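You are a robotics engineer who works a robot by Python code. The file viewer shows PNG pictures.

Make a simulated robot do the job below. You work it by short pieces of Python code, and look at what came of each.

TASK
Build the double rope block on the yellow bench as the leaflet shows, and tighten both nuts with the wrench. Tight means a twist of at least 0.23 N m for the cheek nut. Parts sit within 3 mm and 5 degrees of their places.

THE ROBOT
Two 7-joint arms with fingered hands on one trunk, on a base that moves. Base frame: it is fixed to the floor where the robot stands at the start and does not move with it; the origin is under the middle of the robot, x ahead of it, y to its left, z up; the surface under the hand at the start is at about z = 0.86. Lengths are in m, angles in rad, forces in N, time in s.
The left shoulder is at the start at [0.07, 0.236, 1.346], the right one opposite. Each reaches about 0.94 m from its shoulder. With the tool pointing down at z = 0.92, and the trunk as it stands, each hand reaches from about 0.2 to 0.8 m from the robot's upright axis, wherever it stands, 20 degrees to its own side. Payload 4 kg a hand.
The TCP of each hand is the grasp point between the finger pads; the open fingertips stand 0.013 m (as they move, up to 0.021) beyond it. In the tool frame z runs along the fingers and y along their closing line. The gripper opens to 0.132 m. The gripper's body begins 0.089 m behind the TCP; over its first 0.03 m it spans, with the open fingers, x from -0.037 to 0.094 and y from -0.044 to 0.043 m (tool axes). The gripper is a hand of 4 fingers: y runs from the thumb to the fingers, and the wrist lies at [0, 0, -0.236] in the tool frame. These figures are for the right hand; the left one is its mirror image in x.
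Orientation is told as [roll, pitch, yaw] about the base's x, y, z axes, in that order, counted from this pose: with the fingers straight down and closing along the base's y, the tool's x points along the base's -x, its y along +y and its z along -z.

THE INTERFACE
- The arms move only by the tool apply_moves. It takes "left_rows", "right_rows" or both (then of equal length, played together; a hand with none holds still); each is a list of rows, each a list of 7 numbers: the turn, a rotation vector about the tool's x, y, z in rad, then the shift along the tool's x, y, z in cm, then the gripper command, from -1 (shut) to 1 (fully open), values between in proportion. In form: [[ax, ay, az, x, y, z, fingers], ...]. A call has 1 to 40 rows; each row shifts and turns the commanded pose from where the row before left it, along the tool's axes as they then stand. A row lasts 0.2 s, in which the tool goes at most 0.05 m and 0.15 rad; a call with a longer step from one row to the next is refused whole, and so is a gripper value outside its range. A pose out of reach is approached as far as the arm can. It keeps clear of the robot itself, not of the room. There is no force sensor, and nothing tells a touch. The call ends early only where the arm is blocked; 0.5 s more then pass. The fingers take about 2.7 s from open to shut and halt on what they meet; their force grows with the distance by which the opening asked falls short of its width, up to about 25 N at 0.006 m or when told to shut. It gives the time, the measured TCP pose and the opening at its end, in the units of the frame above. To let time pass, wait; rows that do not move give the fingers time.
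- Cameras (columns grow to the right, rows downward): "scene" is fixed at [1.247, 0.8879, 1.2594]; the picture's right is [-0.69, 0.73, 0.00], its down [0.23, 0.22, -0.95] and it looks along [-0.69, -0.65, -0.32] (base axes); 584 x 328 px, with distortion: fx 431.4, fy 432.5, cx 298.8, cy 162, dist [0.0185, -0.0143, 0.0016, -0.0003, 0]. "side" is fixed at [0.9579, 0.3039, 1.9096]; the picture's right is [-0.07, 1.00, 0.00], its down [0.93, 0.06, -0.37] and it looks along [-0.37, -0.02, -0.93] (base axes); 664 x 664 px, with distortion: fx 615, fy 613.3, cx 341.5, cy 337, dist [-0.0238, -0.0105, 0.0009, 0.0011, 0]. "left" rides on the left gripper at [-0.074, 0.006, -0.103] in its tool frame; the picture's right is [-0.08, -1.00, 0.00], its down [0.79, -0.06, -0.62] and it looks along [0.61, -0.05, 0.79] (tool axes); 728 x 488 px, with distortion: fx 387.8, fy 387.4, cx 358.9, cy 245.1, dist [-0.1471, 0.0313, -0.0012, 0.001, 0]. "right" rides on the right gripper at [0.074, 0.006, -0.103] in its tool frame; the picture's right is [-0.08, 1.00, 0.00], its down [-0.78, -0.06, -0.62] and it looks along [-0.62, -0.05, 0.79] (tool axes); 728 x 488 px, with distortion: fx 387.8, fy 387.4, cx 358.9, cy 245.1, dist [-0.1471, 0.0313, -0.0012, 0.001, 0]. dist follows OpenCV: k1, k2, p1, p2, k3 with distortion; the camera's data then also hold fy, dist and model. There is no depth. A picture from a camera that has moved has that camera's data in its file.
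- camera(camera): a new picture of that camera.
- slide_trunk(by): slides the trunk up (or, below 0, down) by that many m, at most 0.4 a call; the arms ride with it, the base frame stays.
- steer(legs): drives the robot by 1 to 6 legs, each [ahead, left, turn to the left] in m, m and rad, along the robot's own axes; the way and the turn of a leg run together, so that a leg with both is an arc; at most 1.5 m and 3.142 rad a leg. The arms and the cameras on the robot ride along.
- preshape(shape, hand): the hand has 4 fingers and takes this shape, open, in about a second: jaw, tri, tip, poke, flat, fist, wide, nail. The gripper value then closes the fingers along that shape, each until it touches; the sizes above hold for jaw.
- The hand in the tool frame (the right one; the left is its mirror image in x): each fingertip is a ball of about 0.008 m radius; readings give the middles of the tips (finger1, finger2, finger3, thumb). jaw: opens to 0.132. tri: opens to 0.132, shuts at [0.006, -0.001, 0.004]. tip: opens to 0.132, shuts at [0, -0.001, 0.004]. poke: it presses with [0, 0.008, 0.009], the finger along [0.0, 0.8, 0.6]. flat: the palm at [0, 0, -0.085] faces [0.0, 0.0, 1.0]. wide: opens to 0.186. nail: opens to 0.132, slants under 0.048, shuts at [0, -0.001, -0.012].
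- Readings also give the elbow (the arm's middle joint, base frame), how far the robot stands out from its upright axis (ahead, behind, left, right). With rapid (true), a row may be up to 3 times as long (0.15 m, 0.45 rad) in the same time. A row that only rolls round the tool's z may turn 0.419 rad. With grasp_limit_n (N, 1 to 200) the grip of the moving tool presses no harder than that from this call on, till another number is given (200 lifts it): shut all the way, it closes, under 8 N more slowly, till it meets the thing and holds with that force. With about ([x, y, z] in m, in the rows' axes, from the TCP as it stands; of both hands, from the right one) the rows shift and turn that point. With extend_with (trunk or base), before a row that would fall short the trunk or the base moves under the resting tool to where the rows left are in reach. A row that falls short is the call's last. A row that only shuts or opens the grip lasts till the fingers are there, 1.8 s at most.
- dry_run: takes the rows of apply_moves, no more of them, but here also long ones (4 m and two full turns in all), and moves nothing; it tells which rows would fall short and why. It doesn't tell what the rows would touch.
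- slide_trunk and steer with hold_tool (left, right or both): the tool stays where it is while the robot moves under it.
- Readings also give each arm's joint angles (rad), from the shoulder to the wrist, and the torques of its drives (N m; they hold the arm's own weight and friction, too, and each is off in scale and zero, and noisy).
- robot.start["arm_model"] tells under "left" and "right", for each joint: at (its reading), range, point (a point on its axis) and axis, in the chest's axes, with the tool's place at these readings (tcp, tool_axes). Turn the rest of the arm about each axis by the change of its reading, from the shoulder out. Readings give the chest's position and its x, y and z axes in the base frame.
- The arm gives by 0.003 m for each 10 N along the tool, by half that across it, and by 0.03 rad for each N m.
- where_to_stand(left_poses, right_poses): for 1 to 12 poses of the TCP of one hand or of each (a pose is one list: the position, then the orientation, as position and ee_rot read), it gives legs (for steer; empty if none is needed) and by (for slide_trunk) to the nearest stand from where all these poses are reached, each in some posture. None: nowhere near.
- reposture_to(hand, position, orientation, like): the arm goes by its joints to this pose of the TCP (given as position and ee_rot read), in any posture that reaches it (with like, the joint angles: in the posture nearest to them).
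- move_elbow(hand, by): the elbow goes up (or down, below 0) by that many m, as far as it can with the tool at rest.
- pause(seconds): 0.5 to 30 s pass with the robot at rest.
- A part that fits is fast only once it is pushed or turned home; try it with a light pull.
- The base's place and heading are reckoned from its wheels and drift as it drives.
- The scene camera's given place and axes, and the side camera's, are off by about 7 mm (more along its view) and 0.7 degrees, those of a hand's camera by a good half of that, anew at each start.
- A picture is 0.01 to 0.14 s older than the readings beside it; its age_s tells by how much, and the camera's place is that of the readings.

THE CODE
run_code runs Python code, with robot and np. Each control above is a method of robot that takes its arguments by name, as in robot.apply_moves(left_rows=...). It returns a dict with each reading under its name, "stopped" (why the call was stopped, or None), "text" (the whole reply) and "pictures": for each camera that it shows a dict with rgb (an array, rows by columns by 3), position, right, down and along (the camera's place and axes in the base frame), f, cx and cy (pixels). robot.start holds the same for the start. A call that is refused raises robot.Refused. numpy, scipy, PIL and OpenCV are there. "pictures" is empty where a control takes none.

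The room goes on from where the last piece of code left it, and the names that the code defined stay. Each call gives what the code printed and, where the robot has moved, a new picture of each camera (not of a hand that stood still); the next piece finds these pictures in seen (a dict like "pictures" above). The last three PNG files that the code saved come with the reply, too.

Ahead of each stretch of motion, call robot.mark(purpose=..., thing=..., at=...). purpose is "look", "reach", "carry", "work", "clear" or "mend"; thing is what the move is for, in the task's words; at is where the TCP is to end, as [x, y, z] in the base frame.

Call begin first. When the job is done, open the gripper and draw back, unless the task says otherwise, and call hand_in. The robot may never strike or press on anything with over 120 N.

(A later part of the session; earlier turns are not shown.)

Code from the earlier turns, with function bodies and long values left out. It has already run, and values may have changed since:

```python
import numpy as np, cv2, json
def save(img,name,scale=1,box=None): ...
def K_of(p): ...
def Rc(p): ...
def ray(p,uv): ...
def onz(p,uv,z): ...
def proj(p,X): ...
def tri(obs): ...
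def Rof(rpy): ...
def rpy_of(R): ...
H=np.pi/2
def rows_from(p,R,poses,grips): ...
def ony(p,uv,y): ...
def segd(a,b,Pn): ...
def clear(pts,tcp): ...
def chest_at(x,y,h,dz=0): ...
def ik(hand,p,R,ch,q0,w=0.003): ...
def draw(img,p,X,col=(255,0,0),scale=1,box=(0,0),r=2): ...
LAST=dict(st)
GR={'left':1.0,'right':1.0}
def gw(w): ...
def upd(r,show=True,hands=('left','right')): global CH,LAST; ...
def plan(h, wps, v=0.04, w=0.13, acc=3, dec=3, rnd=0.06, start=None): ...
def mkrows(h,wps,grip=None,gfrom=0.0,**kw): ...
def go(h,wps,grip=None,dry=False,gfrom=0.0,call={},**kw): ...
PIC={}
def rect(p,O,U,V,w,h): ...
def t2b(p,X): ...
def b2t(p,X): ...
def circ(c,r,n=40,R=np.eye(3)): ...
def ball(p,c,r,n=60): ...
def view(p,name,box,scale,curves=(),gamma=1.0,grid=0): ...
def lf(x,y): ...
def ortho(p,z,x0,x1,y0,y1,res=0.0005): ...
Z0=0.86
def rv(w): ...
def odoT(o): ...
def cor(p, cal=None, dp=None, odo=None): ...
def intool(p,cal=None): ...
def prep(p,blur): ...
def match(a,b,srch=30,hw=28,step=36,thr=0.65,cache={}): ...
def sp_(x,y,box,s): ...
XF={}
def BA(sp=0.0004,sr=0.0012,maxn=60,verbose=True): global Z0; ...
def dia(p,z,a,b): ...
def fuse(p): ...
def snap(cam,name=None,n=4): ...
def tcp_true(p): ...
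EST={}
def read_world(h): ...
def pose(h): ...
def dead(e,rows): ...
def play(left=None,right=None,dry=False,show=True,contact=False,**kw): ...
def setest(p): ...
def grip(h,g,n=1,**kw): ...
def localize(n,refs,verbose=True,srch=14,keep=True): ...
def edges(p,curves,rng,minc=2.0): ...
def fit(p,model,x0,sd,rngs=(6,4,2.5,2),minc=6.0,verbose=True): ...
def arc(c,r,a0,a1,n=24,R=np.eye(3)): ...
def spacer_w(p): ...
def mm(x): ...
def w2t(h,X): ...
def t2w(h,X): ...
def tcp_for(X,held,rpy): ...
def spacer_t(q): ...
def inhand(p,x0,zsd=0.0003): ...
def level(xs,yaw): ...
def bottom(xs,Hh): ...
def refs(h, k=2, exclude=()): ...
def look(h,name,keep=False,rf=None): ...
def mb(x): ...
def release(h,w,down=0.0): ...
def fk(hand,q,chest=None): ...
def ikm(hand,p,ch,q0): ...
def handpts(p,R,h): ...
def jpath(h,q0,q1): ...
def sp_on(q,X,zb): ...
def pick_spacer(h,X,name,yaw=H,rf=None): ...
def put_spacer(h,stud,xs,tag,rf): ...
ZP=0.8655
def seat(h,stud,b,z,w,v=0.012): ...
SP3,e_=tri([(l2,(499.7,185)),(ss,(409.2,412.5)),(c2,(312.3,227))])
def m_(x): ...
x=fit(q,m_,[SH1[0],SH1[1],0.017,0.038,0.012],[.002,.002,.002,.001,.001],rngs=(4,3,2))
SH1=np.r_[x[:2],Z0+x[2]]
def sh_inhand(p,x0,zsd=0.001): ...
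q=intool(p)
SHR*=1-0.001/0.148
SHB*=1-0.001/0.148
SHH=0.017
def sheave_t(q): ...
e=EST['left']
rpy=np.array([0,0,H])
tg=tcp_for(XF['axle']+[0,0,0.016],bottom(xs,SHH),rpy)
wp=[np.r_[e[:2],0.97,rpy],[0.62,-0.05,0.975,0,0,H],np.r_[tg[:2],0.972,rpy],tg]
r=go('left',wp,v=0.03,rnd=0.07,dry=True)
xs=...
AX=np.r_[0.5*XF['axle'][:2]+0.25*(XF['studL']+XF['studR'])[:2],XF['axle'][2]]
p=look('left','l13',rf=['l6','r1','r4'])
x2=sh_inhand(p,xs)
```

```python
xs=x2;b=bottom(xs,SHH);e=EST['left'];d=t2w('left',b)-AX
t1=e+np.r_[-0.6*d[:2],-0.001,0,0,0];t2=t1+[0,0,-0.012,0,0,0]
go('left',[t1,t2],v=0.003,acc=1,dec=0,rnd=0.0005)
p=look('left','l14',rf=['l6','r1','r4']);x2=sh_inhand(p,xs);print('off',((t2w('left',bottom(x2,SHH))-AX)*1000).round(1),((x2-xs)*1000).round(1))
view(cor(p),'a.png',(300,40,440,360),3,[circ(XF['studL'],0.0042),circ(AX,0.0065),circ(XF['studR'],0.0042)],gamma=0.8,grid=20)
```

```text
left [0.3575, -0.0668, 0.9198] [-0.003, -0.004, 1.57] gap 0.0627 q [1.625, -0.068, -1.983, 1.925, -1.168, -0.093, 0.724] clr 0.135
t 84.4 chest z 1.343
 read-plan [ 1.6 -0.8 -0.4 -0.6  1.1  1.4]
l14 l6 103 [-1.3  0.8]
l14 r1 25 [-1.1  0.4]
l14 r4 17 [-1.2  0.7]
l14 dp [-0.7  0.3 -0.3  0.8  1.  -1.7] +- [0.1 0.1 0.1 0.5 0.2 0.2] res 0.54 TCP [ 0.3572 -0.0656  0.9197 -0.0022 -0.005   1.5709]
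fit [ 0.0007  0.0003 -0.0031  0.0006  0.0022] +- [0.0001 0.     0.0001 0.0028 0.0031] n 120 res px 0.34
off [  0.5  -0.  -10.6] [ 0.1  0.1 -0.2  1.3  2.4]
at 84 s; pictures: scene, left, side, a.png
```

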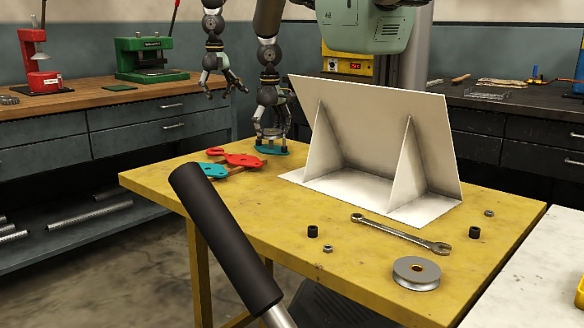

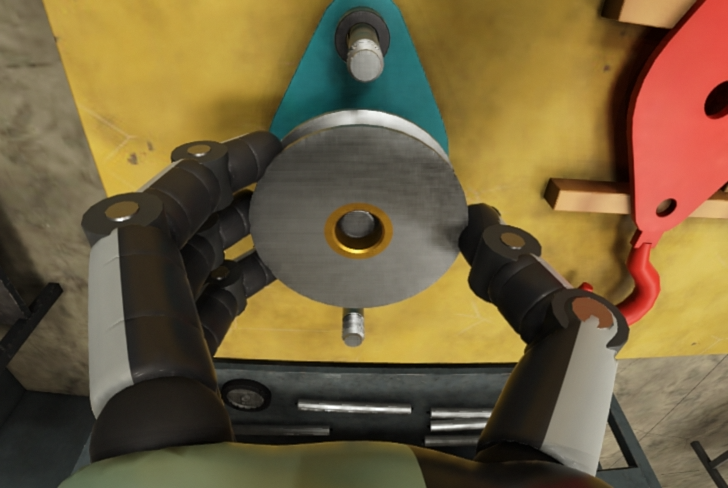

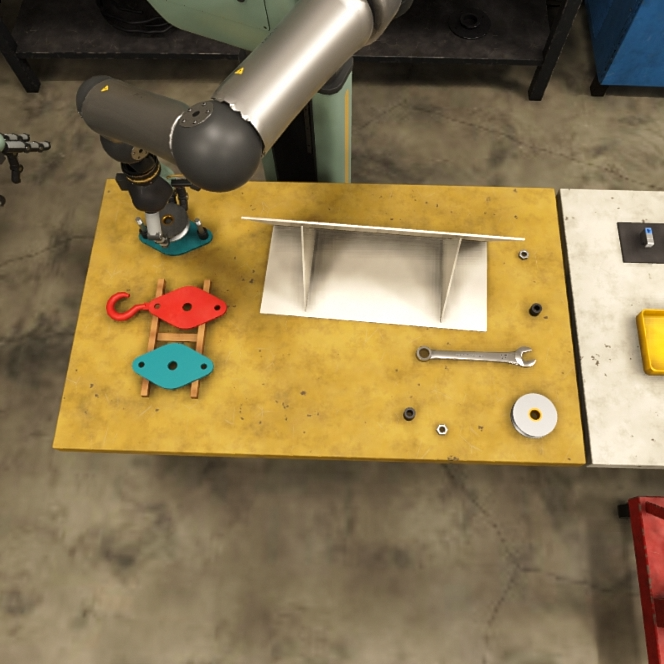

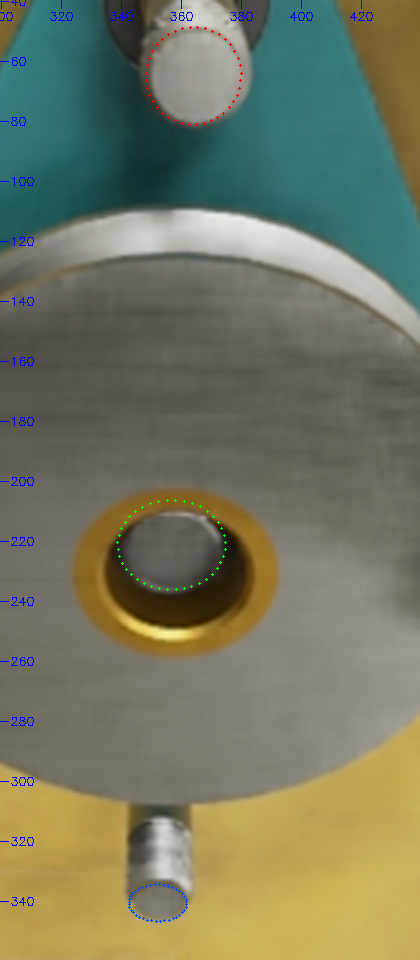

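```python
xs=x2;seat('left',AX,bottom(xs,SHH),ZP,0.09,v=0.01)
p=look('left','l15',rf=['l6','r2']);x2=sh_inhand(p,xs);print(t2w('left',bottom(x2,SHH)),((x2-xs)*1000).round(1))
r1=cor(PIC['r1']);l3=cor(PIC['l3']);r0=cor(PIC['r0'])
view(cor(PIC['l6']),'a.png',(530,20,728,340),3.5,grid=20)
view(r1,'b.png',(0,10,200,310),3.5,grid=20)
view(l3,'c.png',(195,100,395,270),6,grid=20)
```

```text
left [0.3562, -0.0653, 0.8801] [-0.003, -0.004, 1.57] gap 0.0627 q [1.55, -0.087, -2.047, 1.857, -1.124, -0.154, 0.677] clr 0.108
t 85.9 chest z 1.343
 read-plan [ 0.2  1.   0.4 -0.8  1.   1.7]
l15 l6 85 [-0.6  0.7]
l15 r2 11 [-0.6 -0.3]
l15 dp [-0.3 -0.4 -0.6  0.9  0.3 -0.6] +- [0.1 0.1 0.1 0.5 0.3 0.3] res 0.57 TCP [ 0.357  -0.0648  0.8806 -0.003  -0.005   1.5716]
fit [ 0.0006  0.0003 -0.0031  0.0013  0.004 ] +- [0.0001 0.     0.0001 0.0028 0.0032] n 100 res px 0.04
[ 0.3567 -0.0654  0.8667] [-0.1 -0.  -0.1  0.7  1.8]
at 86 s; pictures: scene, left, side, a.png, b.png, c.png
```

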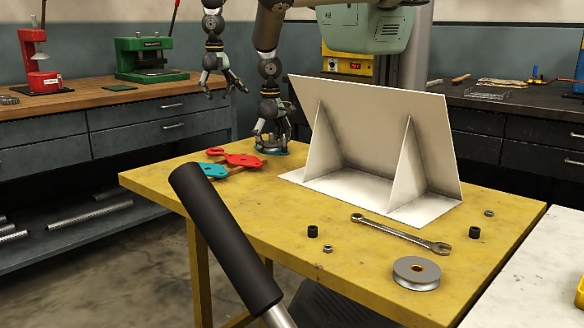

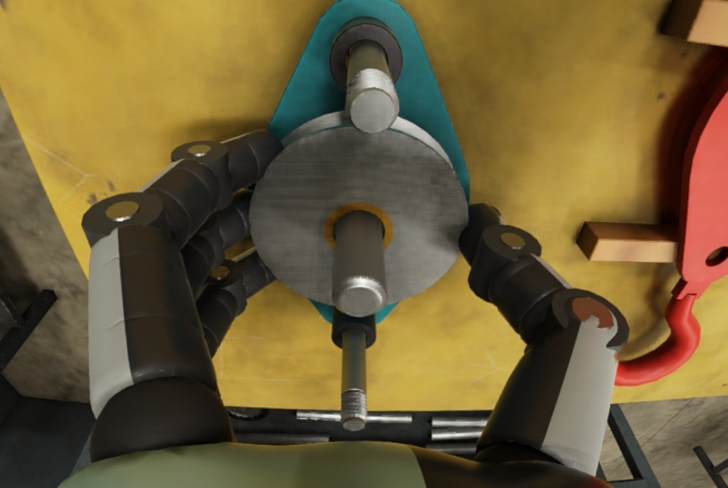

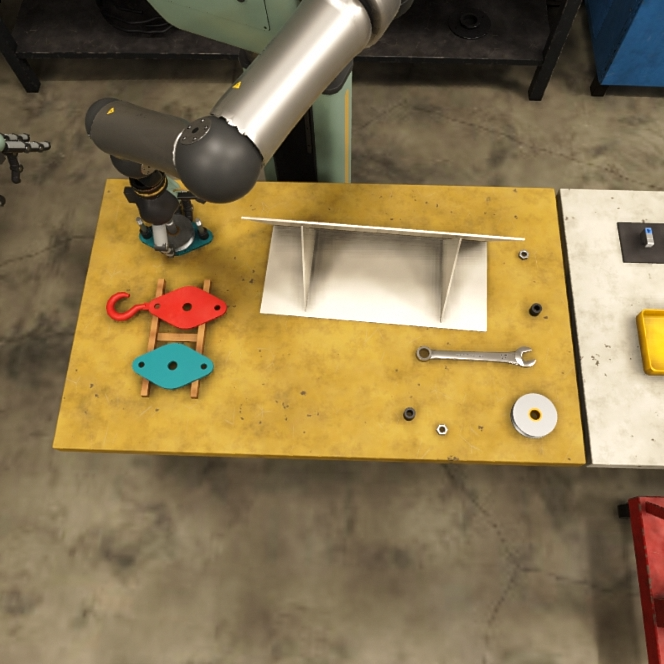

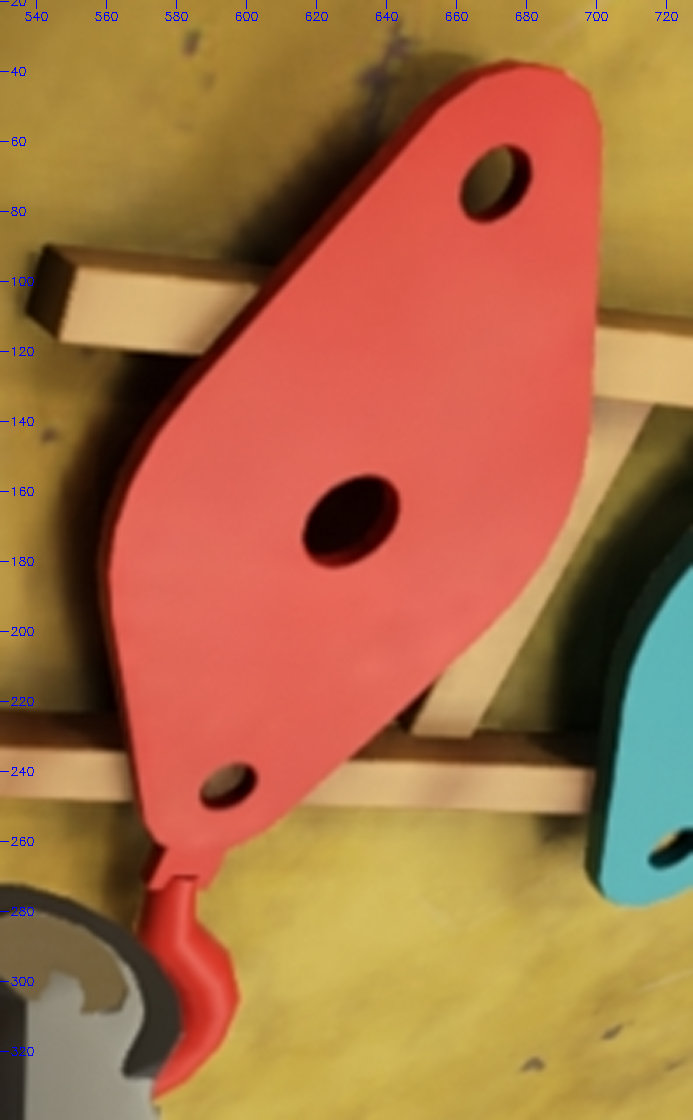

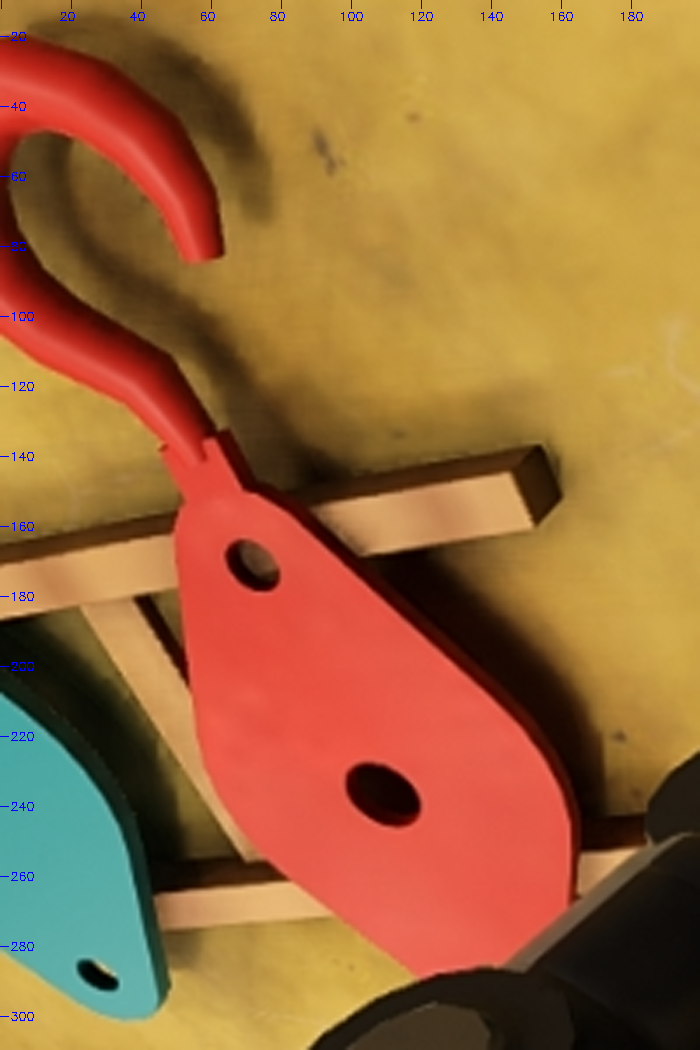

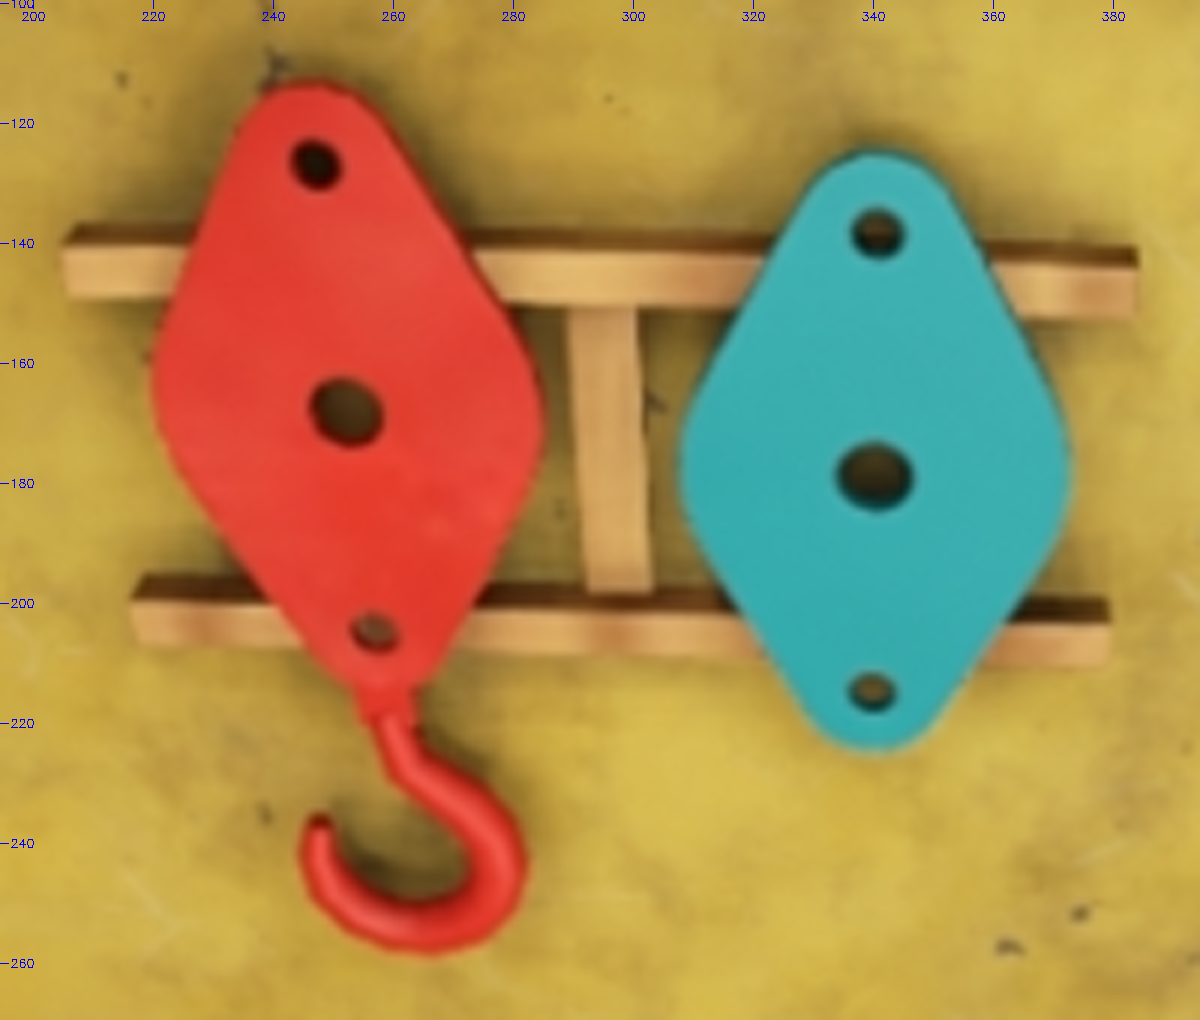

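```python
robot.mark(purpose='clear',thing='first sheave',at=[0.357,-0.065,0.98])
release('left',0.095,0.001);print(LAST['left_finger_gap'])
e=EST['left']
wp=[np.r_[e[:2],0.985,0,0,H],[0.62,-0.04,0.985,0,0,H],np.r_[SP3[:2]+[0.0004,0],0.97,0,0,H]]
r=go('left',wp,rnd=0.06,dry=True)
if 'every row is in reach' in r['text']:
    robot.mark(purpose='reach',thing='third spacer',at=[float(SP3[0]),float(SP3[1]),0.874])
    go('left',wp,rnd=0.06)
    p=look('left','l16',rf=['l9','l2','s3'],keep=True)
l6=cor(PIC['l6']);l4=cor(PIC['l4'])
A_=lambda x,y:sp_(x,y,(530,20),3.5);B_=lambda x,y:sp_(x,y,(0,10),3.5);C_=lambda x,y:sp_(x,y,(195,100),6)
RC,e_=tri([(l6,A_(352,521)),(r1,B_(383,795)),(l3,C_(347,412))]);print(RC,e_)
RH,e_=tri([(l6,A_(228,786)),(r1,B_(253,565)),(l3,C_(375,633))]);print(RH,e_)
RT,e_=tri([(l6,A_(496,184)),(l3,C_(316,165))]);print(RT,e_)
TC,e_=tri([(r0,(378,147.2)),(l3,C_(875,476)),(l4,(345,386.5))]);print(TC,e_)
TR_,e_=tri([(r0,(313.8,154.5)),(l3,C_(872,692)),(l4,(344.5,427.5))]);print(TR_,e_)
TL_,e_=tri([(r0,(443,141)),(l3,C_(878,234)),(l4,(346,330.5)),(r1,B_(97,975))]);print(TL_,e_)
print('rail top',tri([(r1,B_(513,470)),(l3,C_(130,600))]))
print('cross',tri([(l6,A_(412,735)),(l3,C_(587,592)),(r1,B_(133,598))]),tri([(l6,A_(473,737)),(l3,C_(653,594)),(r1,B_(80,605))]))
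view(r0,'a.png',(280,20,460,130),8,grid=10)
view(l4,'b.png',(200,295,450,440),6,grid=20)
```

```text
0.0962
23 every row is in reach
left fingertips at the last pose, as now bent (base frame): [[0.63, 0.424, 0.962], [0.63, 0.401, 0.962], [0.63, 0.378, 0.963], [0.743, 0.401, 0.964]]
left [0.6865, 0.4016, 0.9686] [0.001, 0.004, 1.569] gap 0.0967 q [1.927, 1.159, -2.265, 1.597, -1.197, 0.133, -0.826] clr 0.165
t 93.2 chest z 1.3446
 read-plan [ 0.6  1.  -1.4  1.   4.   0.8]
l16 l9 190 [-0.2  0.2]
l16 l2 289 [-0.1  0.1]
l16 s3 329 [-0.1  0.1]
l16 dp [-0.  -0.2 -0.1  0.3  0.2 -0.1] +- [0.1 0.  0.1 0.2 0.2 0.1] res 0.39 TCP [0.6864 0.4027 0.9697 0.0021 0.0032 1.5714]
[ 0.5133 -0.0135  0.8789] [array([-0.1,  0. ]), array([-0.2, -0. ]), array([-0. , -0.1])]
[ 0.5154 -0.0696  0.8789] [array([-0.2,  0.2]), array([-0.2,  0. ]), array([ 0. , -0.1])]
[0.511  0.0424 0.879 ] [array([-0. ,  0.1]), array([-0. , -0.1])]
[ 0.6286 -0.0208  0.88  ] [array([-0. ,  0.2]), array([-0., -0.]), array([-0.2, -0.1])]
[ 0.631  -0.0768  0.8803] [array([-0. ,  0.2]), array([0.1, 0. ]), array([-0.4, -0.1])]
[0.6263 0.035  0.8801] [array([-0.1,  0. ]), array([-0.1, -0. ]), array([ 0.1, -0.1]), array([-0.1,  0.1])]
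rail top (array([ 0.4564, -0.0752,  0.8674]), [array([5.6, 3. ]), array([2. , 2.1])])
cross (array([ 0.562 , -0.0617,  0.8667]), [array([ 0.5, -0.6]), array([-0.8, -0.7]), array([-2.4, -1.2])]) (array([ 0.5774, -0.0614,  0.8662]), [array([ 0.4, -0.5]), array([-0.8, -0.8]), array([-2.4, -1.1])])
at 93 s; pictures: scene, left, side, a.png, b.png
```

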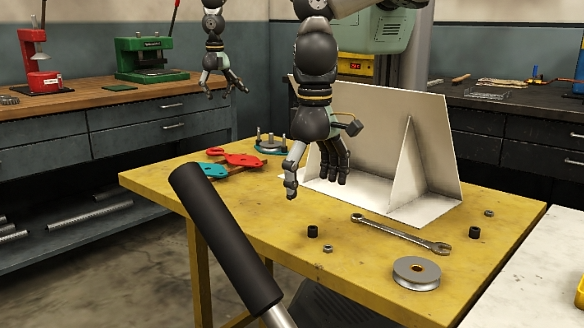

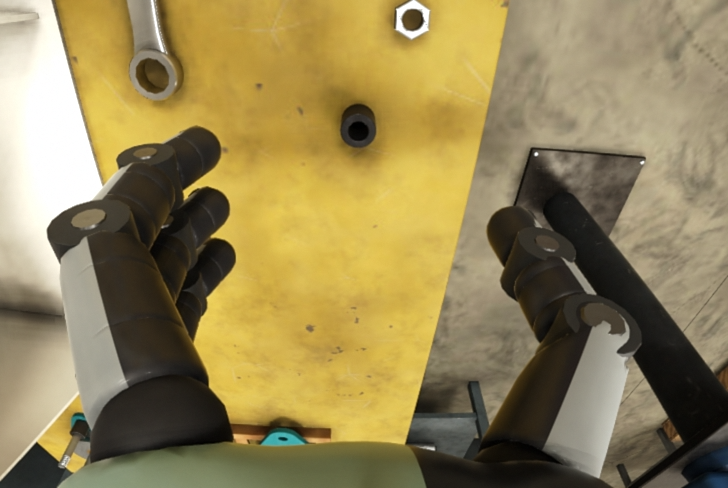

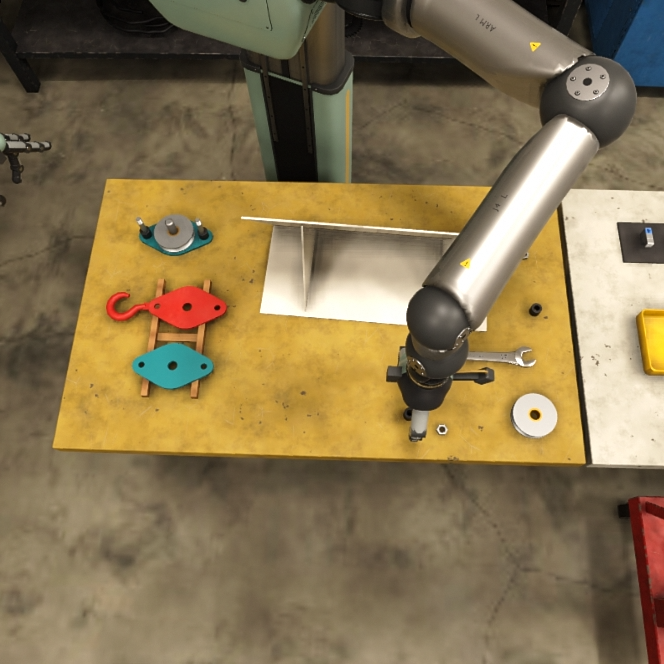

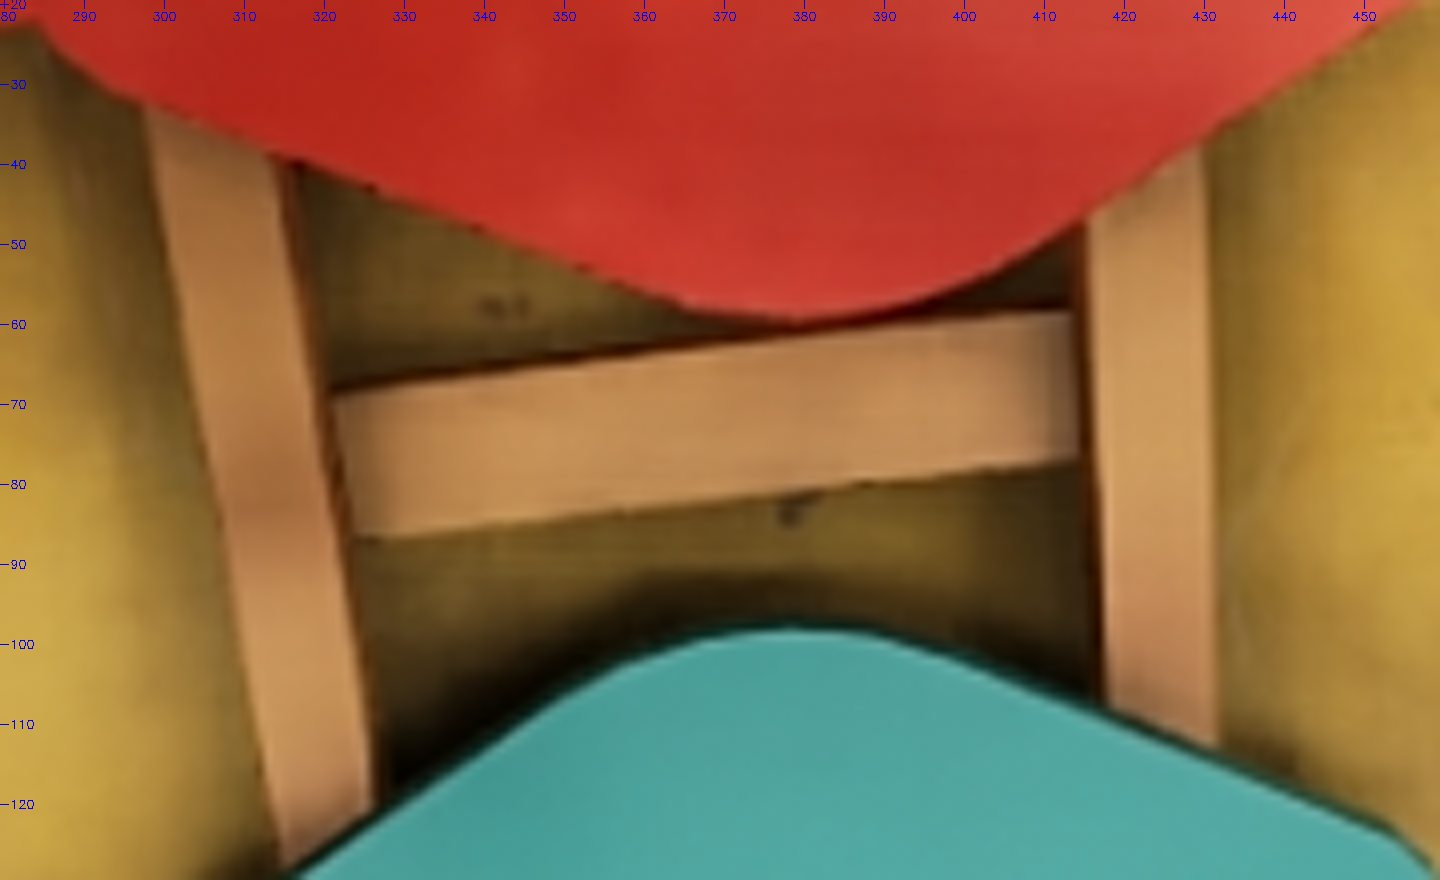

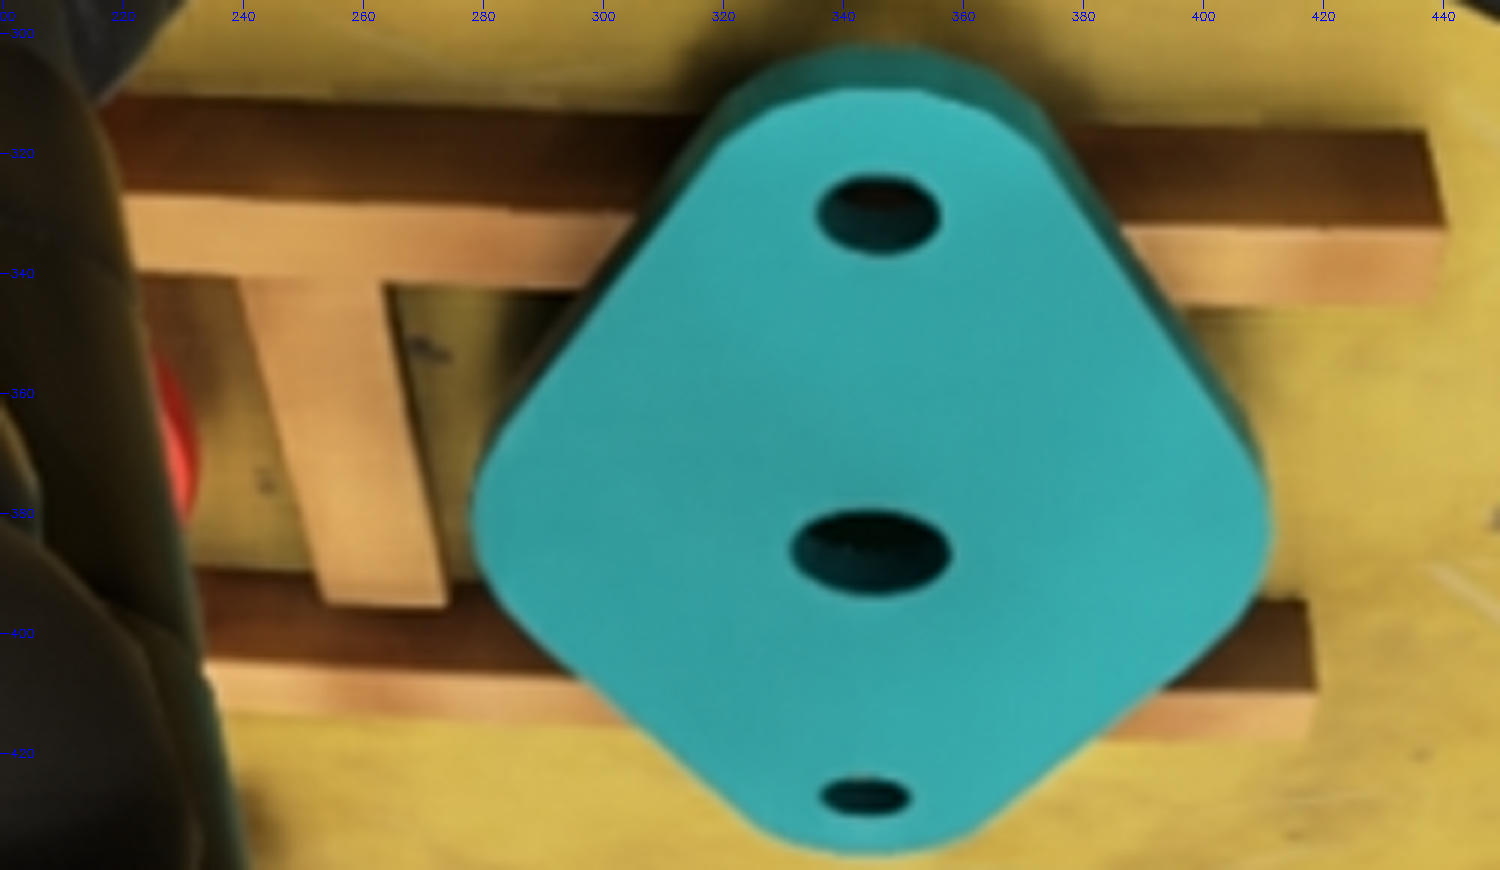

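```python
print('red W',dia(l3,0.8789,C_(152,385),C_(545,420)),'teal W',dia(l4,0.8801,sp_(472,520,(200,295),6),sp_(1272,525,(200,295),6)))
def ang(v): return np.arctan2(v[1],v[0])
aR=ang(RT-RH);aS=ang(XF['studL']-XF['studR']);print(aR,aS)
u=np.array([np.cos(aR),np.sin(aR),0])
G=RC-0.005*u
robot.mark(purpose='reach',thing='hook plate',at=[float(G[0]),float(G[1]),0.881])
r=upd(robot.preshape(shape='jaw',hand='right'),hands=('right',));GR['right']=1.0
wp=[[G[0]-0.001,G[1]-0.01,0.99,0,0,aR],[G[0]-0.001,G[1],0.915,0,0,aR]]
r=go('right',wp,grip=gw(0.098),rnd=0.07,dry=True)
if 'every row is in reach' in r['text']:
    go('right',wp,grip=gw(0.098),rnd=0.07)
    p=look('right','r15',rf=['r1','r0','l3','l6'],keep=True);print(p['tips'])
    view(cor(p),'a.png',(180,0,560,380),3,[circ(RC,0.0088),circ(RH,0.0057),circ(RT,0.0057)],gamma=0.8,grid=20)
```

```text
red W 0.08611756380453324 teal W 0.08482131135101255
1.6100481195104697 1.6107467763811727
right [0.3528, -0.3379, 1.0009] [0.0, 0.003, 1.235] gap 0.1317 q [2.019, 1.058, -2.238, 2.164, -1.23, 0.026, -0.531] clr 0.417
t 94.1 chest z 1.3446
14 every row is in reach
right fingertips at the last pose, as now bent (base frame): [[0.438, -0.046, 0.91], [0.441, -0.022, 0.909], [0.437, 0.0, 0.91], [0.583, -0.017, 0.91]]
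right [0.5112, -0.019, 0.916] [0.001, -0.003, 1.606] gap 0.0983 q [1.651, 0.024, -2.059, 1.604, -1.079, 0.065, -0.363] clr 0.095
t 97.9 chest z 1.3503
 read-plan [-0.5  0.7  1.   1.  -3.  -1.4]
r15 r1 9 [ 0.4 -0.3]
r15 r0 131 [-0.  -0.7]
r15 l3 104 [-0.  -0.5]
r15 l6 5 [ 0.4 -0.2]
r15 dp [ 0.1  0.1 -0.5 -0.1 -0.1 -0.2] +- [0.1 0.1 0.1 0.2 0.3 0.3] res 0.36 TCP [ 0.5122 -0.0189  0.916   0.0023 -0.0027  1.6083]
[[ 0.023   0.0564  0.0049]
 [ 0.0008  0.0567  0.0045]
 [-0.0226  0.0567  0.0057]
 [ 0.0003 -0.0591  0.0042]]
at 98 s; pictures: scene, right, side, a.png
```

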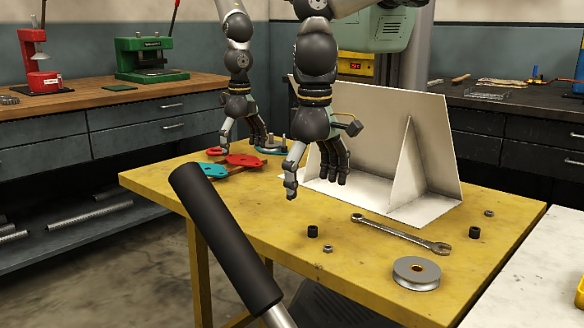

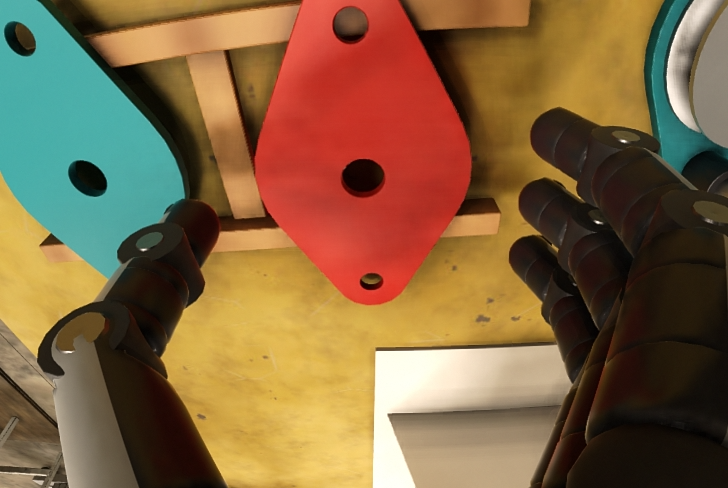

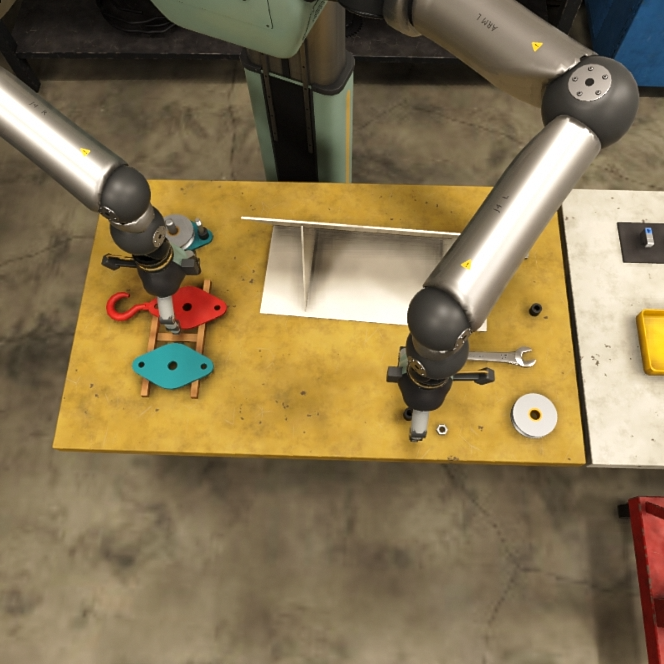

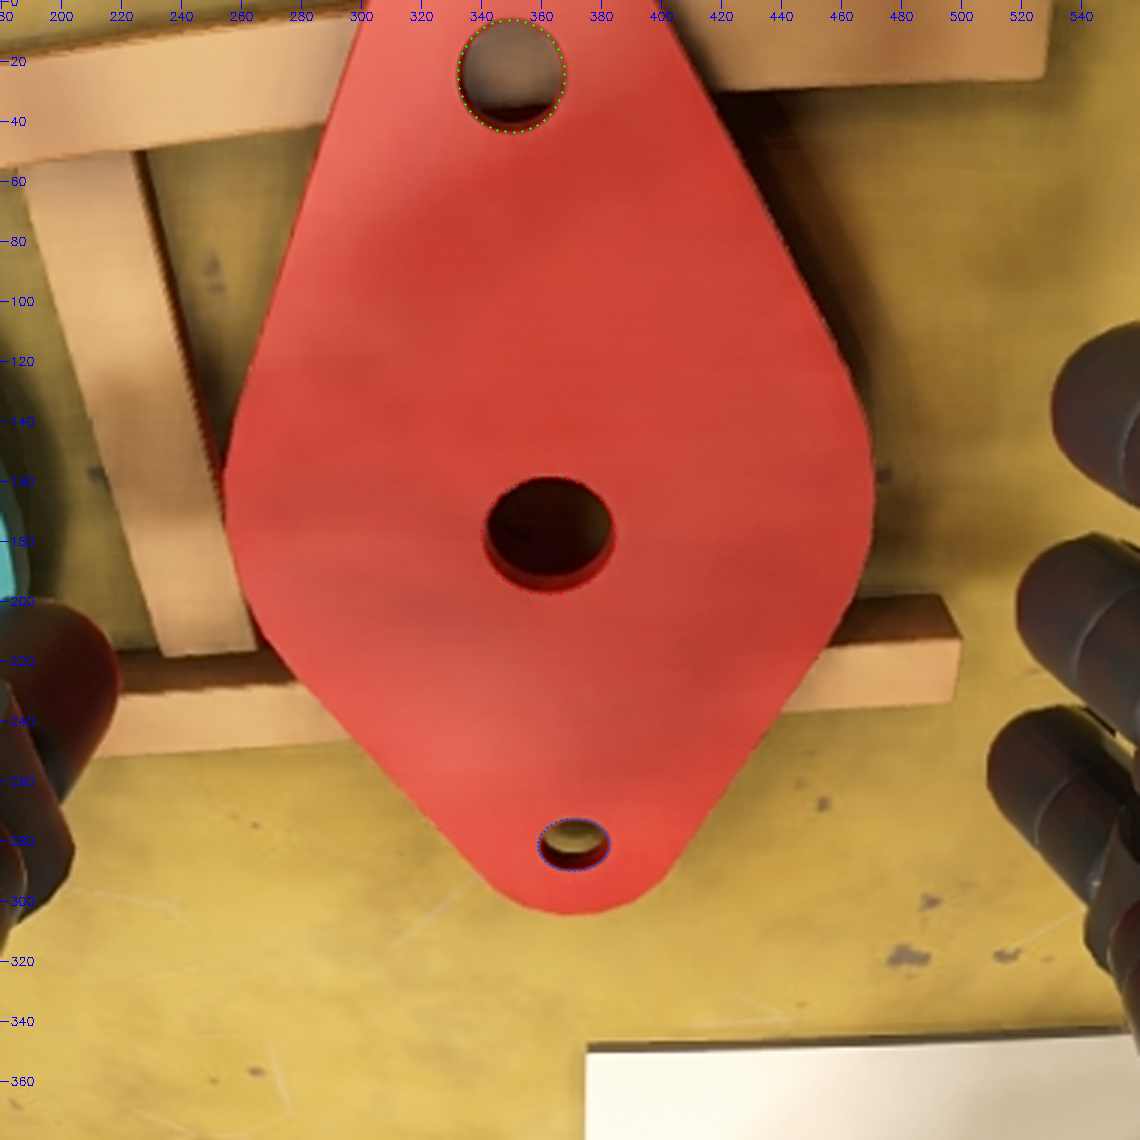

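```python
DS=0.0561
def plate_curves(c,R,a,b,r1=0.0057,r2=0.0088,edges_=True):
    cv_=[circ(c+DS*R[:,0],r1,36,R),circ(c,r2,40,R),circ(c-DS*R[:,0],r1,28,R)]
    if edges_:
        for sx in(1,-1):
            for sy in(1,-1):
                t=np.linspace(0.036,0.056,14) if sx*sy!=0 else None
                cv_.append(c+np.c_[sx*t,sy*(a-b*t),0*t]@R.T)
    return cv_
q=cor(PIC['r15'])
x=fit(q,lambda x:plate_curves(np.r_[x[:2],0.8789],rv([0,0,x[2]]),x[3],x[4],x[5],x[6]),[RC[0],RC[1],aR,0.05,0.53,0.0057,0.0088],[.001,.001,.01,.005,.1,.0005,.0005],rngs=(14,8,4,2,1.5))
PA,PB,PR1,PR2=x[3:];RC=np.r_[x[:2],0.8789];aR=x[2]
view(q,'b.png',(180,0,560,380),2.5,plate_curves(RC,rv([0,0,aR]),PA,PB,PR1,PR2),gamma=0.8,grid=20)
def plate_t(x): return plate_curves(x[:3],rv(x[3:6]),PA,PB,PR1,PR2)
def pl_inhand(p,x0,zsd=0.001,rngs=(8,5,3,2)):
    return fit(intool(p),plate_t,x0,[.003,.003,zsd,.05,.05,.05],rngs=rngs)
u=np.array([np.cos(aR),np.sin(aR),0]);G=RC-0.005*u
go('right',[[G[0]-0.0003,G[1],0.8808,0,0,aR]],grip=gw(0.096),v=0.012,acc=1,dec=2,call=dict(show=False))
grip('right',-1,grasp_limit_n=18)
p=look('right','r16',rf=['r15','r0','l3']);print(p['tips'])
xp=pl_inhand(p,np.r_[w2t('right',RC),0,0,0],0.0005);print(t2w('right',xp[:3]))
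q=intool(p);view(q,'a.png',(180,0,560,400),3,plate_t(xp),gamma=0.8,grid=20)
```

```text
fit [ 0.513  -0.0136  1.6103  0.0481  0.5188  0.0057  0.0086] +- [0.     0.     0.0009 0.0004 0.0076 0.     0.    ] n 147 res px 0.29
right [0.5114, -0.0192, 0.8797] [0.001, 0.003, 1.617] gap 0.0787 q [1.585, -0.005, -2.101, 1.534, -1.042, 0.031, -0.405] clr 0.091
t 100.5 chest z 1.3503
 read-plan [-1.3  0.5 -0.9  0.2  1.4  7.2]
r16 r15 127 [0.5 0.8]
r16 r0 97 [0.5 0.8]
r16 l3 78 [0.4 0.7]
r16 dp [ 0.5 -0.2  0.7 -0.8  0.7  0.6] +- [0.1 0.1 0.1 0.2 0.2 0.3] res 0.27 TCP [ 0.5132 -0.0188  0.8802  0.0023  0.0032  1.6192]
[[ 0.023   0.0407  0.0048]
 [-0.0004  0.0489  0.0052]
 [-0.023   0.0472  0.0048]
 [ 0.0002 -0.0526  0.0037]]
fit [-0.0049 -0.0006  0.0007  0.004   0.0055  0.0163] +- [0.     0.     0.0001 0.0039 0.0018 0.0008] n 160 res px 0.37
[ 0.5136 -0.0138  0.8795]
at 101 s; pictures: scene, right, side, b.png, a.png
```

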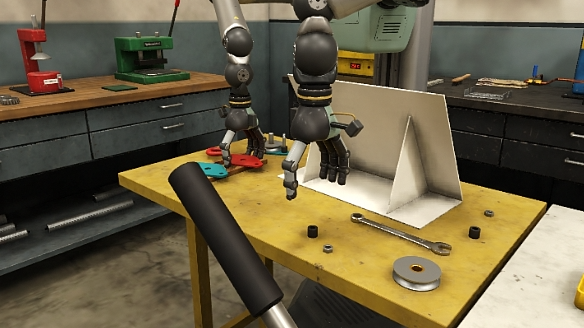

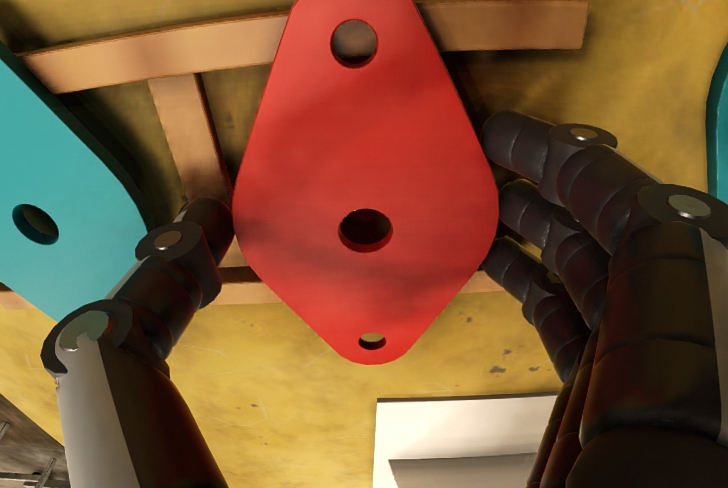

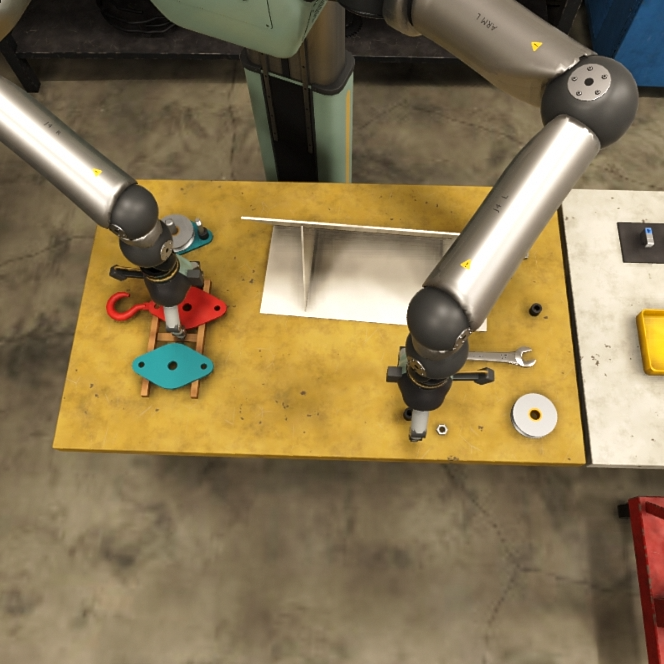

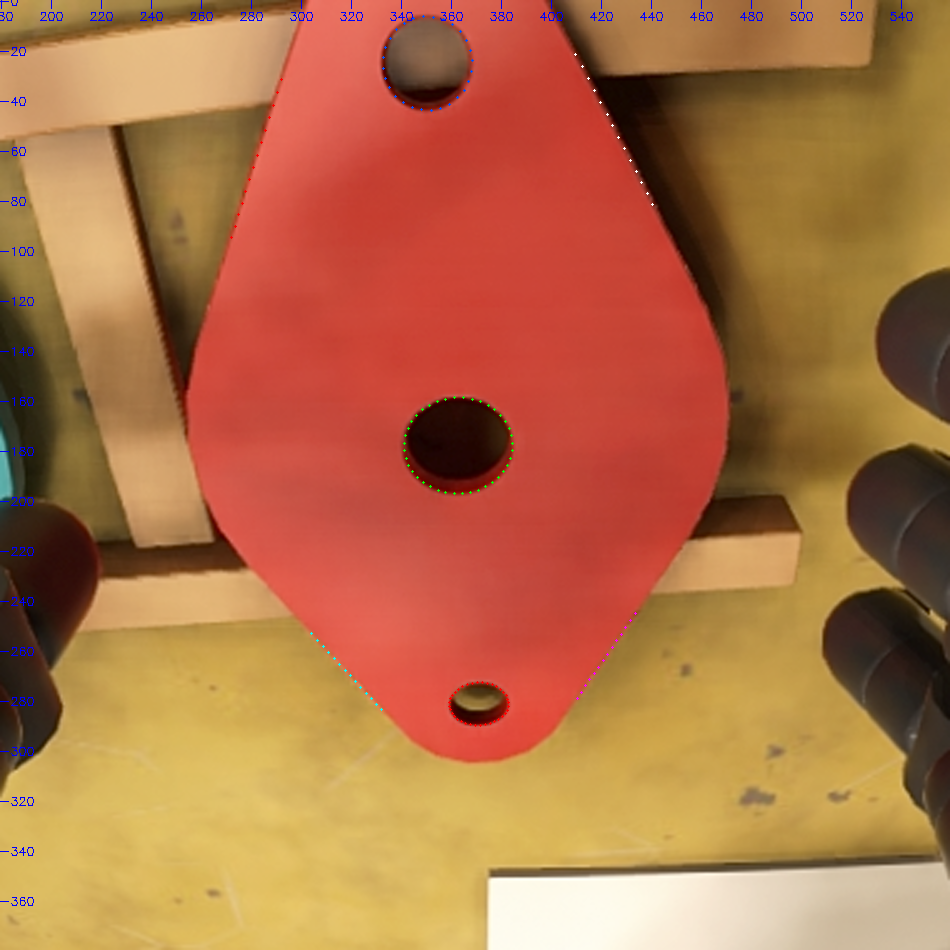

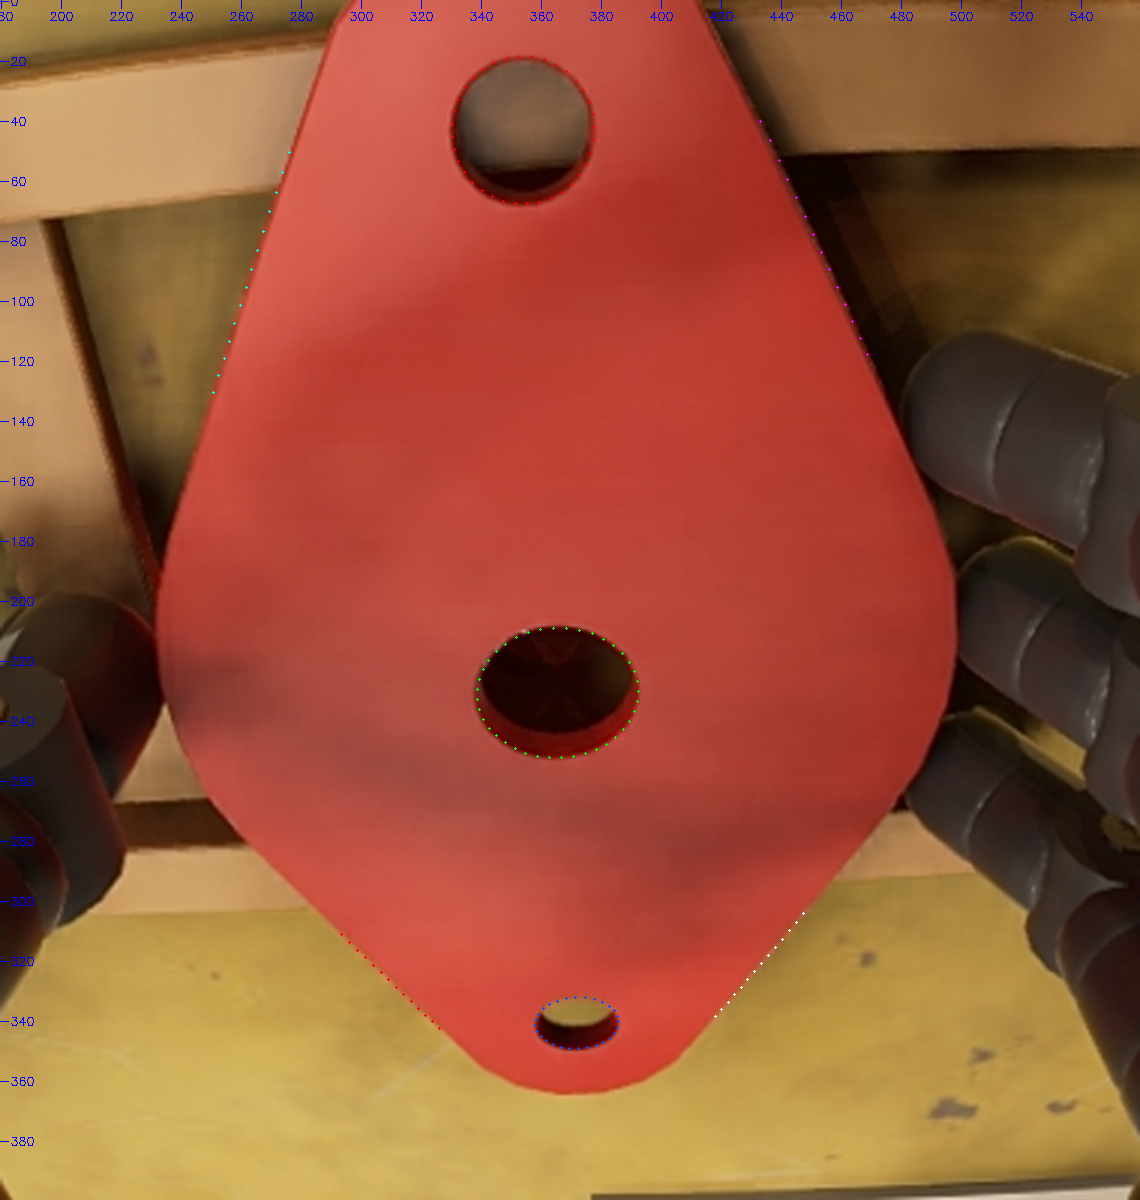

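```python
robot.mark(purpose='carry',thing='hook plate',at=[0.3565,-0.071,0.89])
e=EST['right'];go('right',[e+[0,0,0.012,0,0,0]],v=0.004,acc=1,dec=0)
p=snap('right','r17');print(p['tips']);xp=pl_inhand(p,xp,0.002,rngs=(12,8,5,3,2))
q=intool(p);view(q,'a.png',(180,0,560,400),2.5,plate_t(xp),gamma=0.8,grid=20)
```

```text
right [0.5132, -0.0195, 0.8894] [0.003, 0.002, 1.613] gap 0.0744 q [1.602, 0.003, -2.087, 1.555, -1.054, 0.037, -0.393] clr 0.091
t 101.6 chest z 1.3502
 read-plan [ 0.8  0.5 -2.8  0.7 -1.2 -3.6]
[[ 0.0229  0.0403  0.0041]
 [ 0.0003  0.0484  0.0045]
 [-0.0223  0.0441  0.005 ]
 [-0.0003 -0.0492  0.004 ]]
fit [-0.0043 -0.0006  0.0021  0.0006 -0.1135  0.0355] +- [0.     0.     0.0001 0.004  0.002  0.0006] n 155 res px 0.33
at 102 s; pictures: scene, right, side, a.png
```

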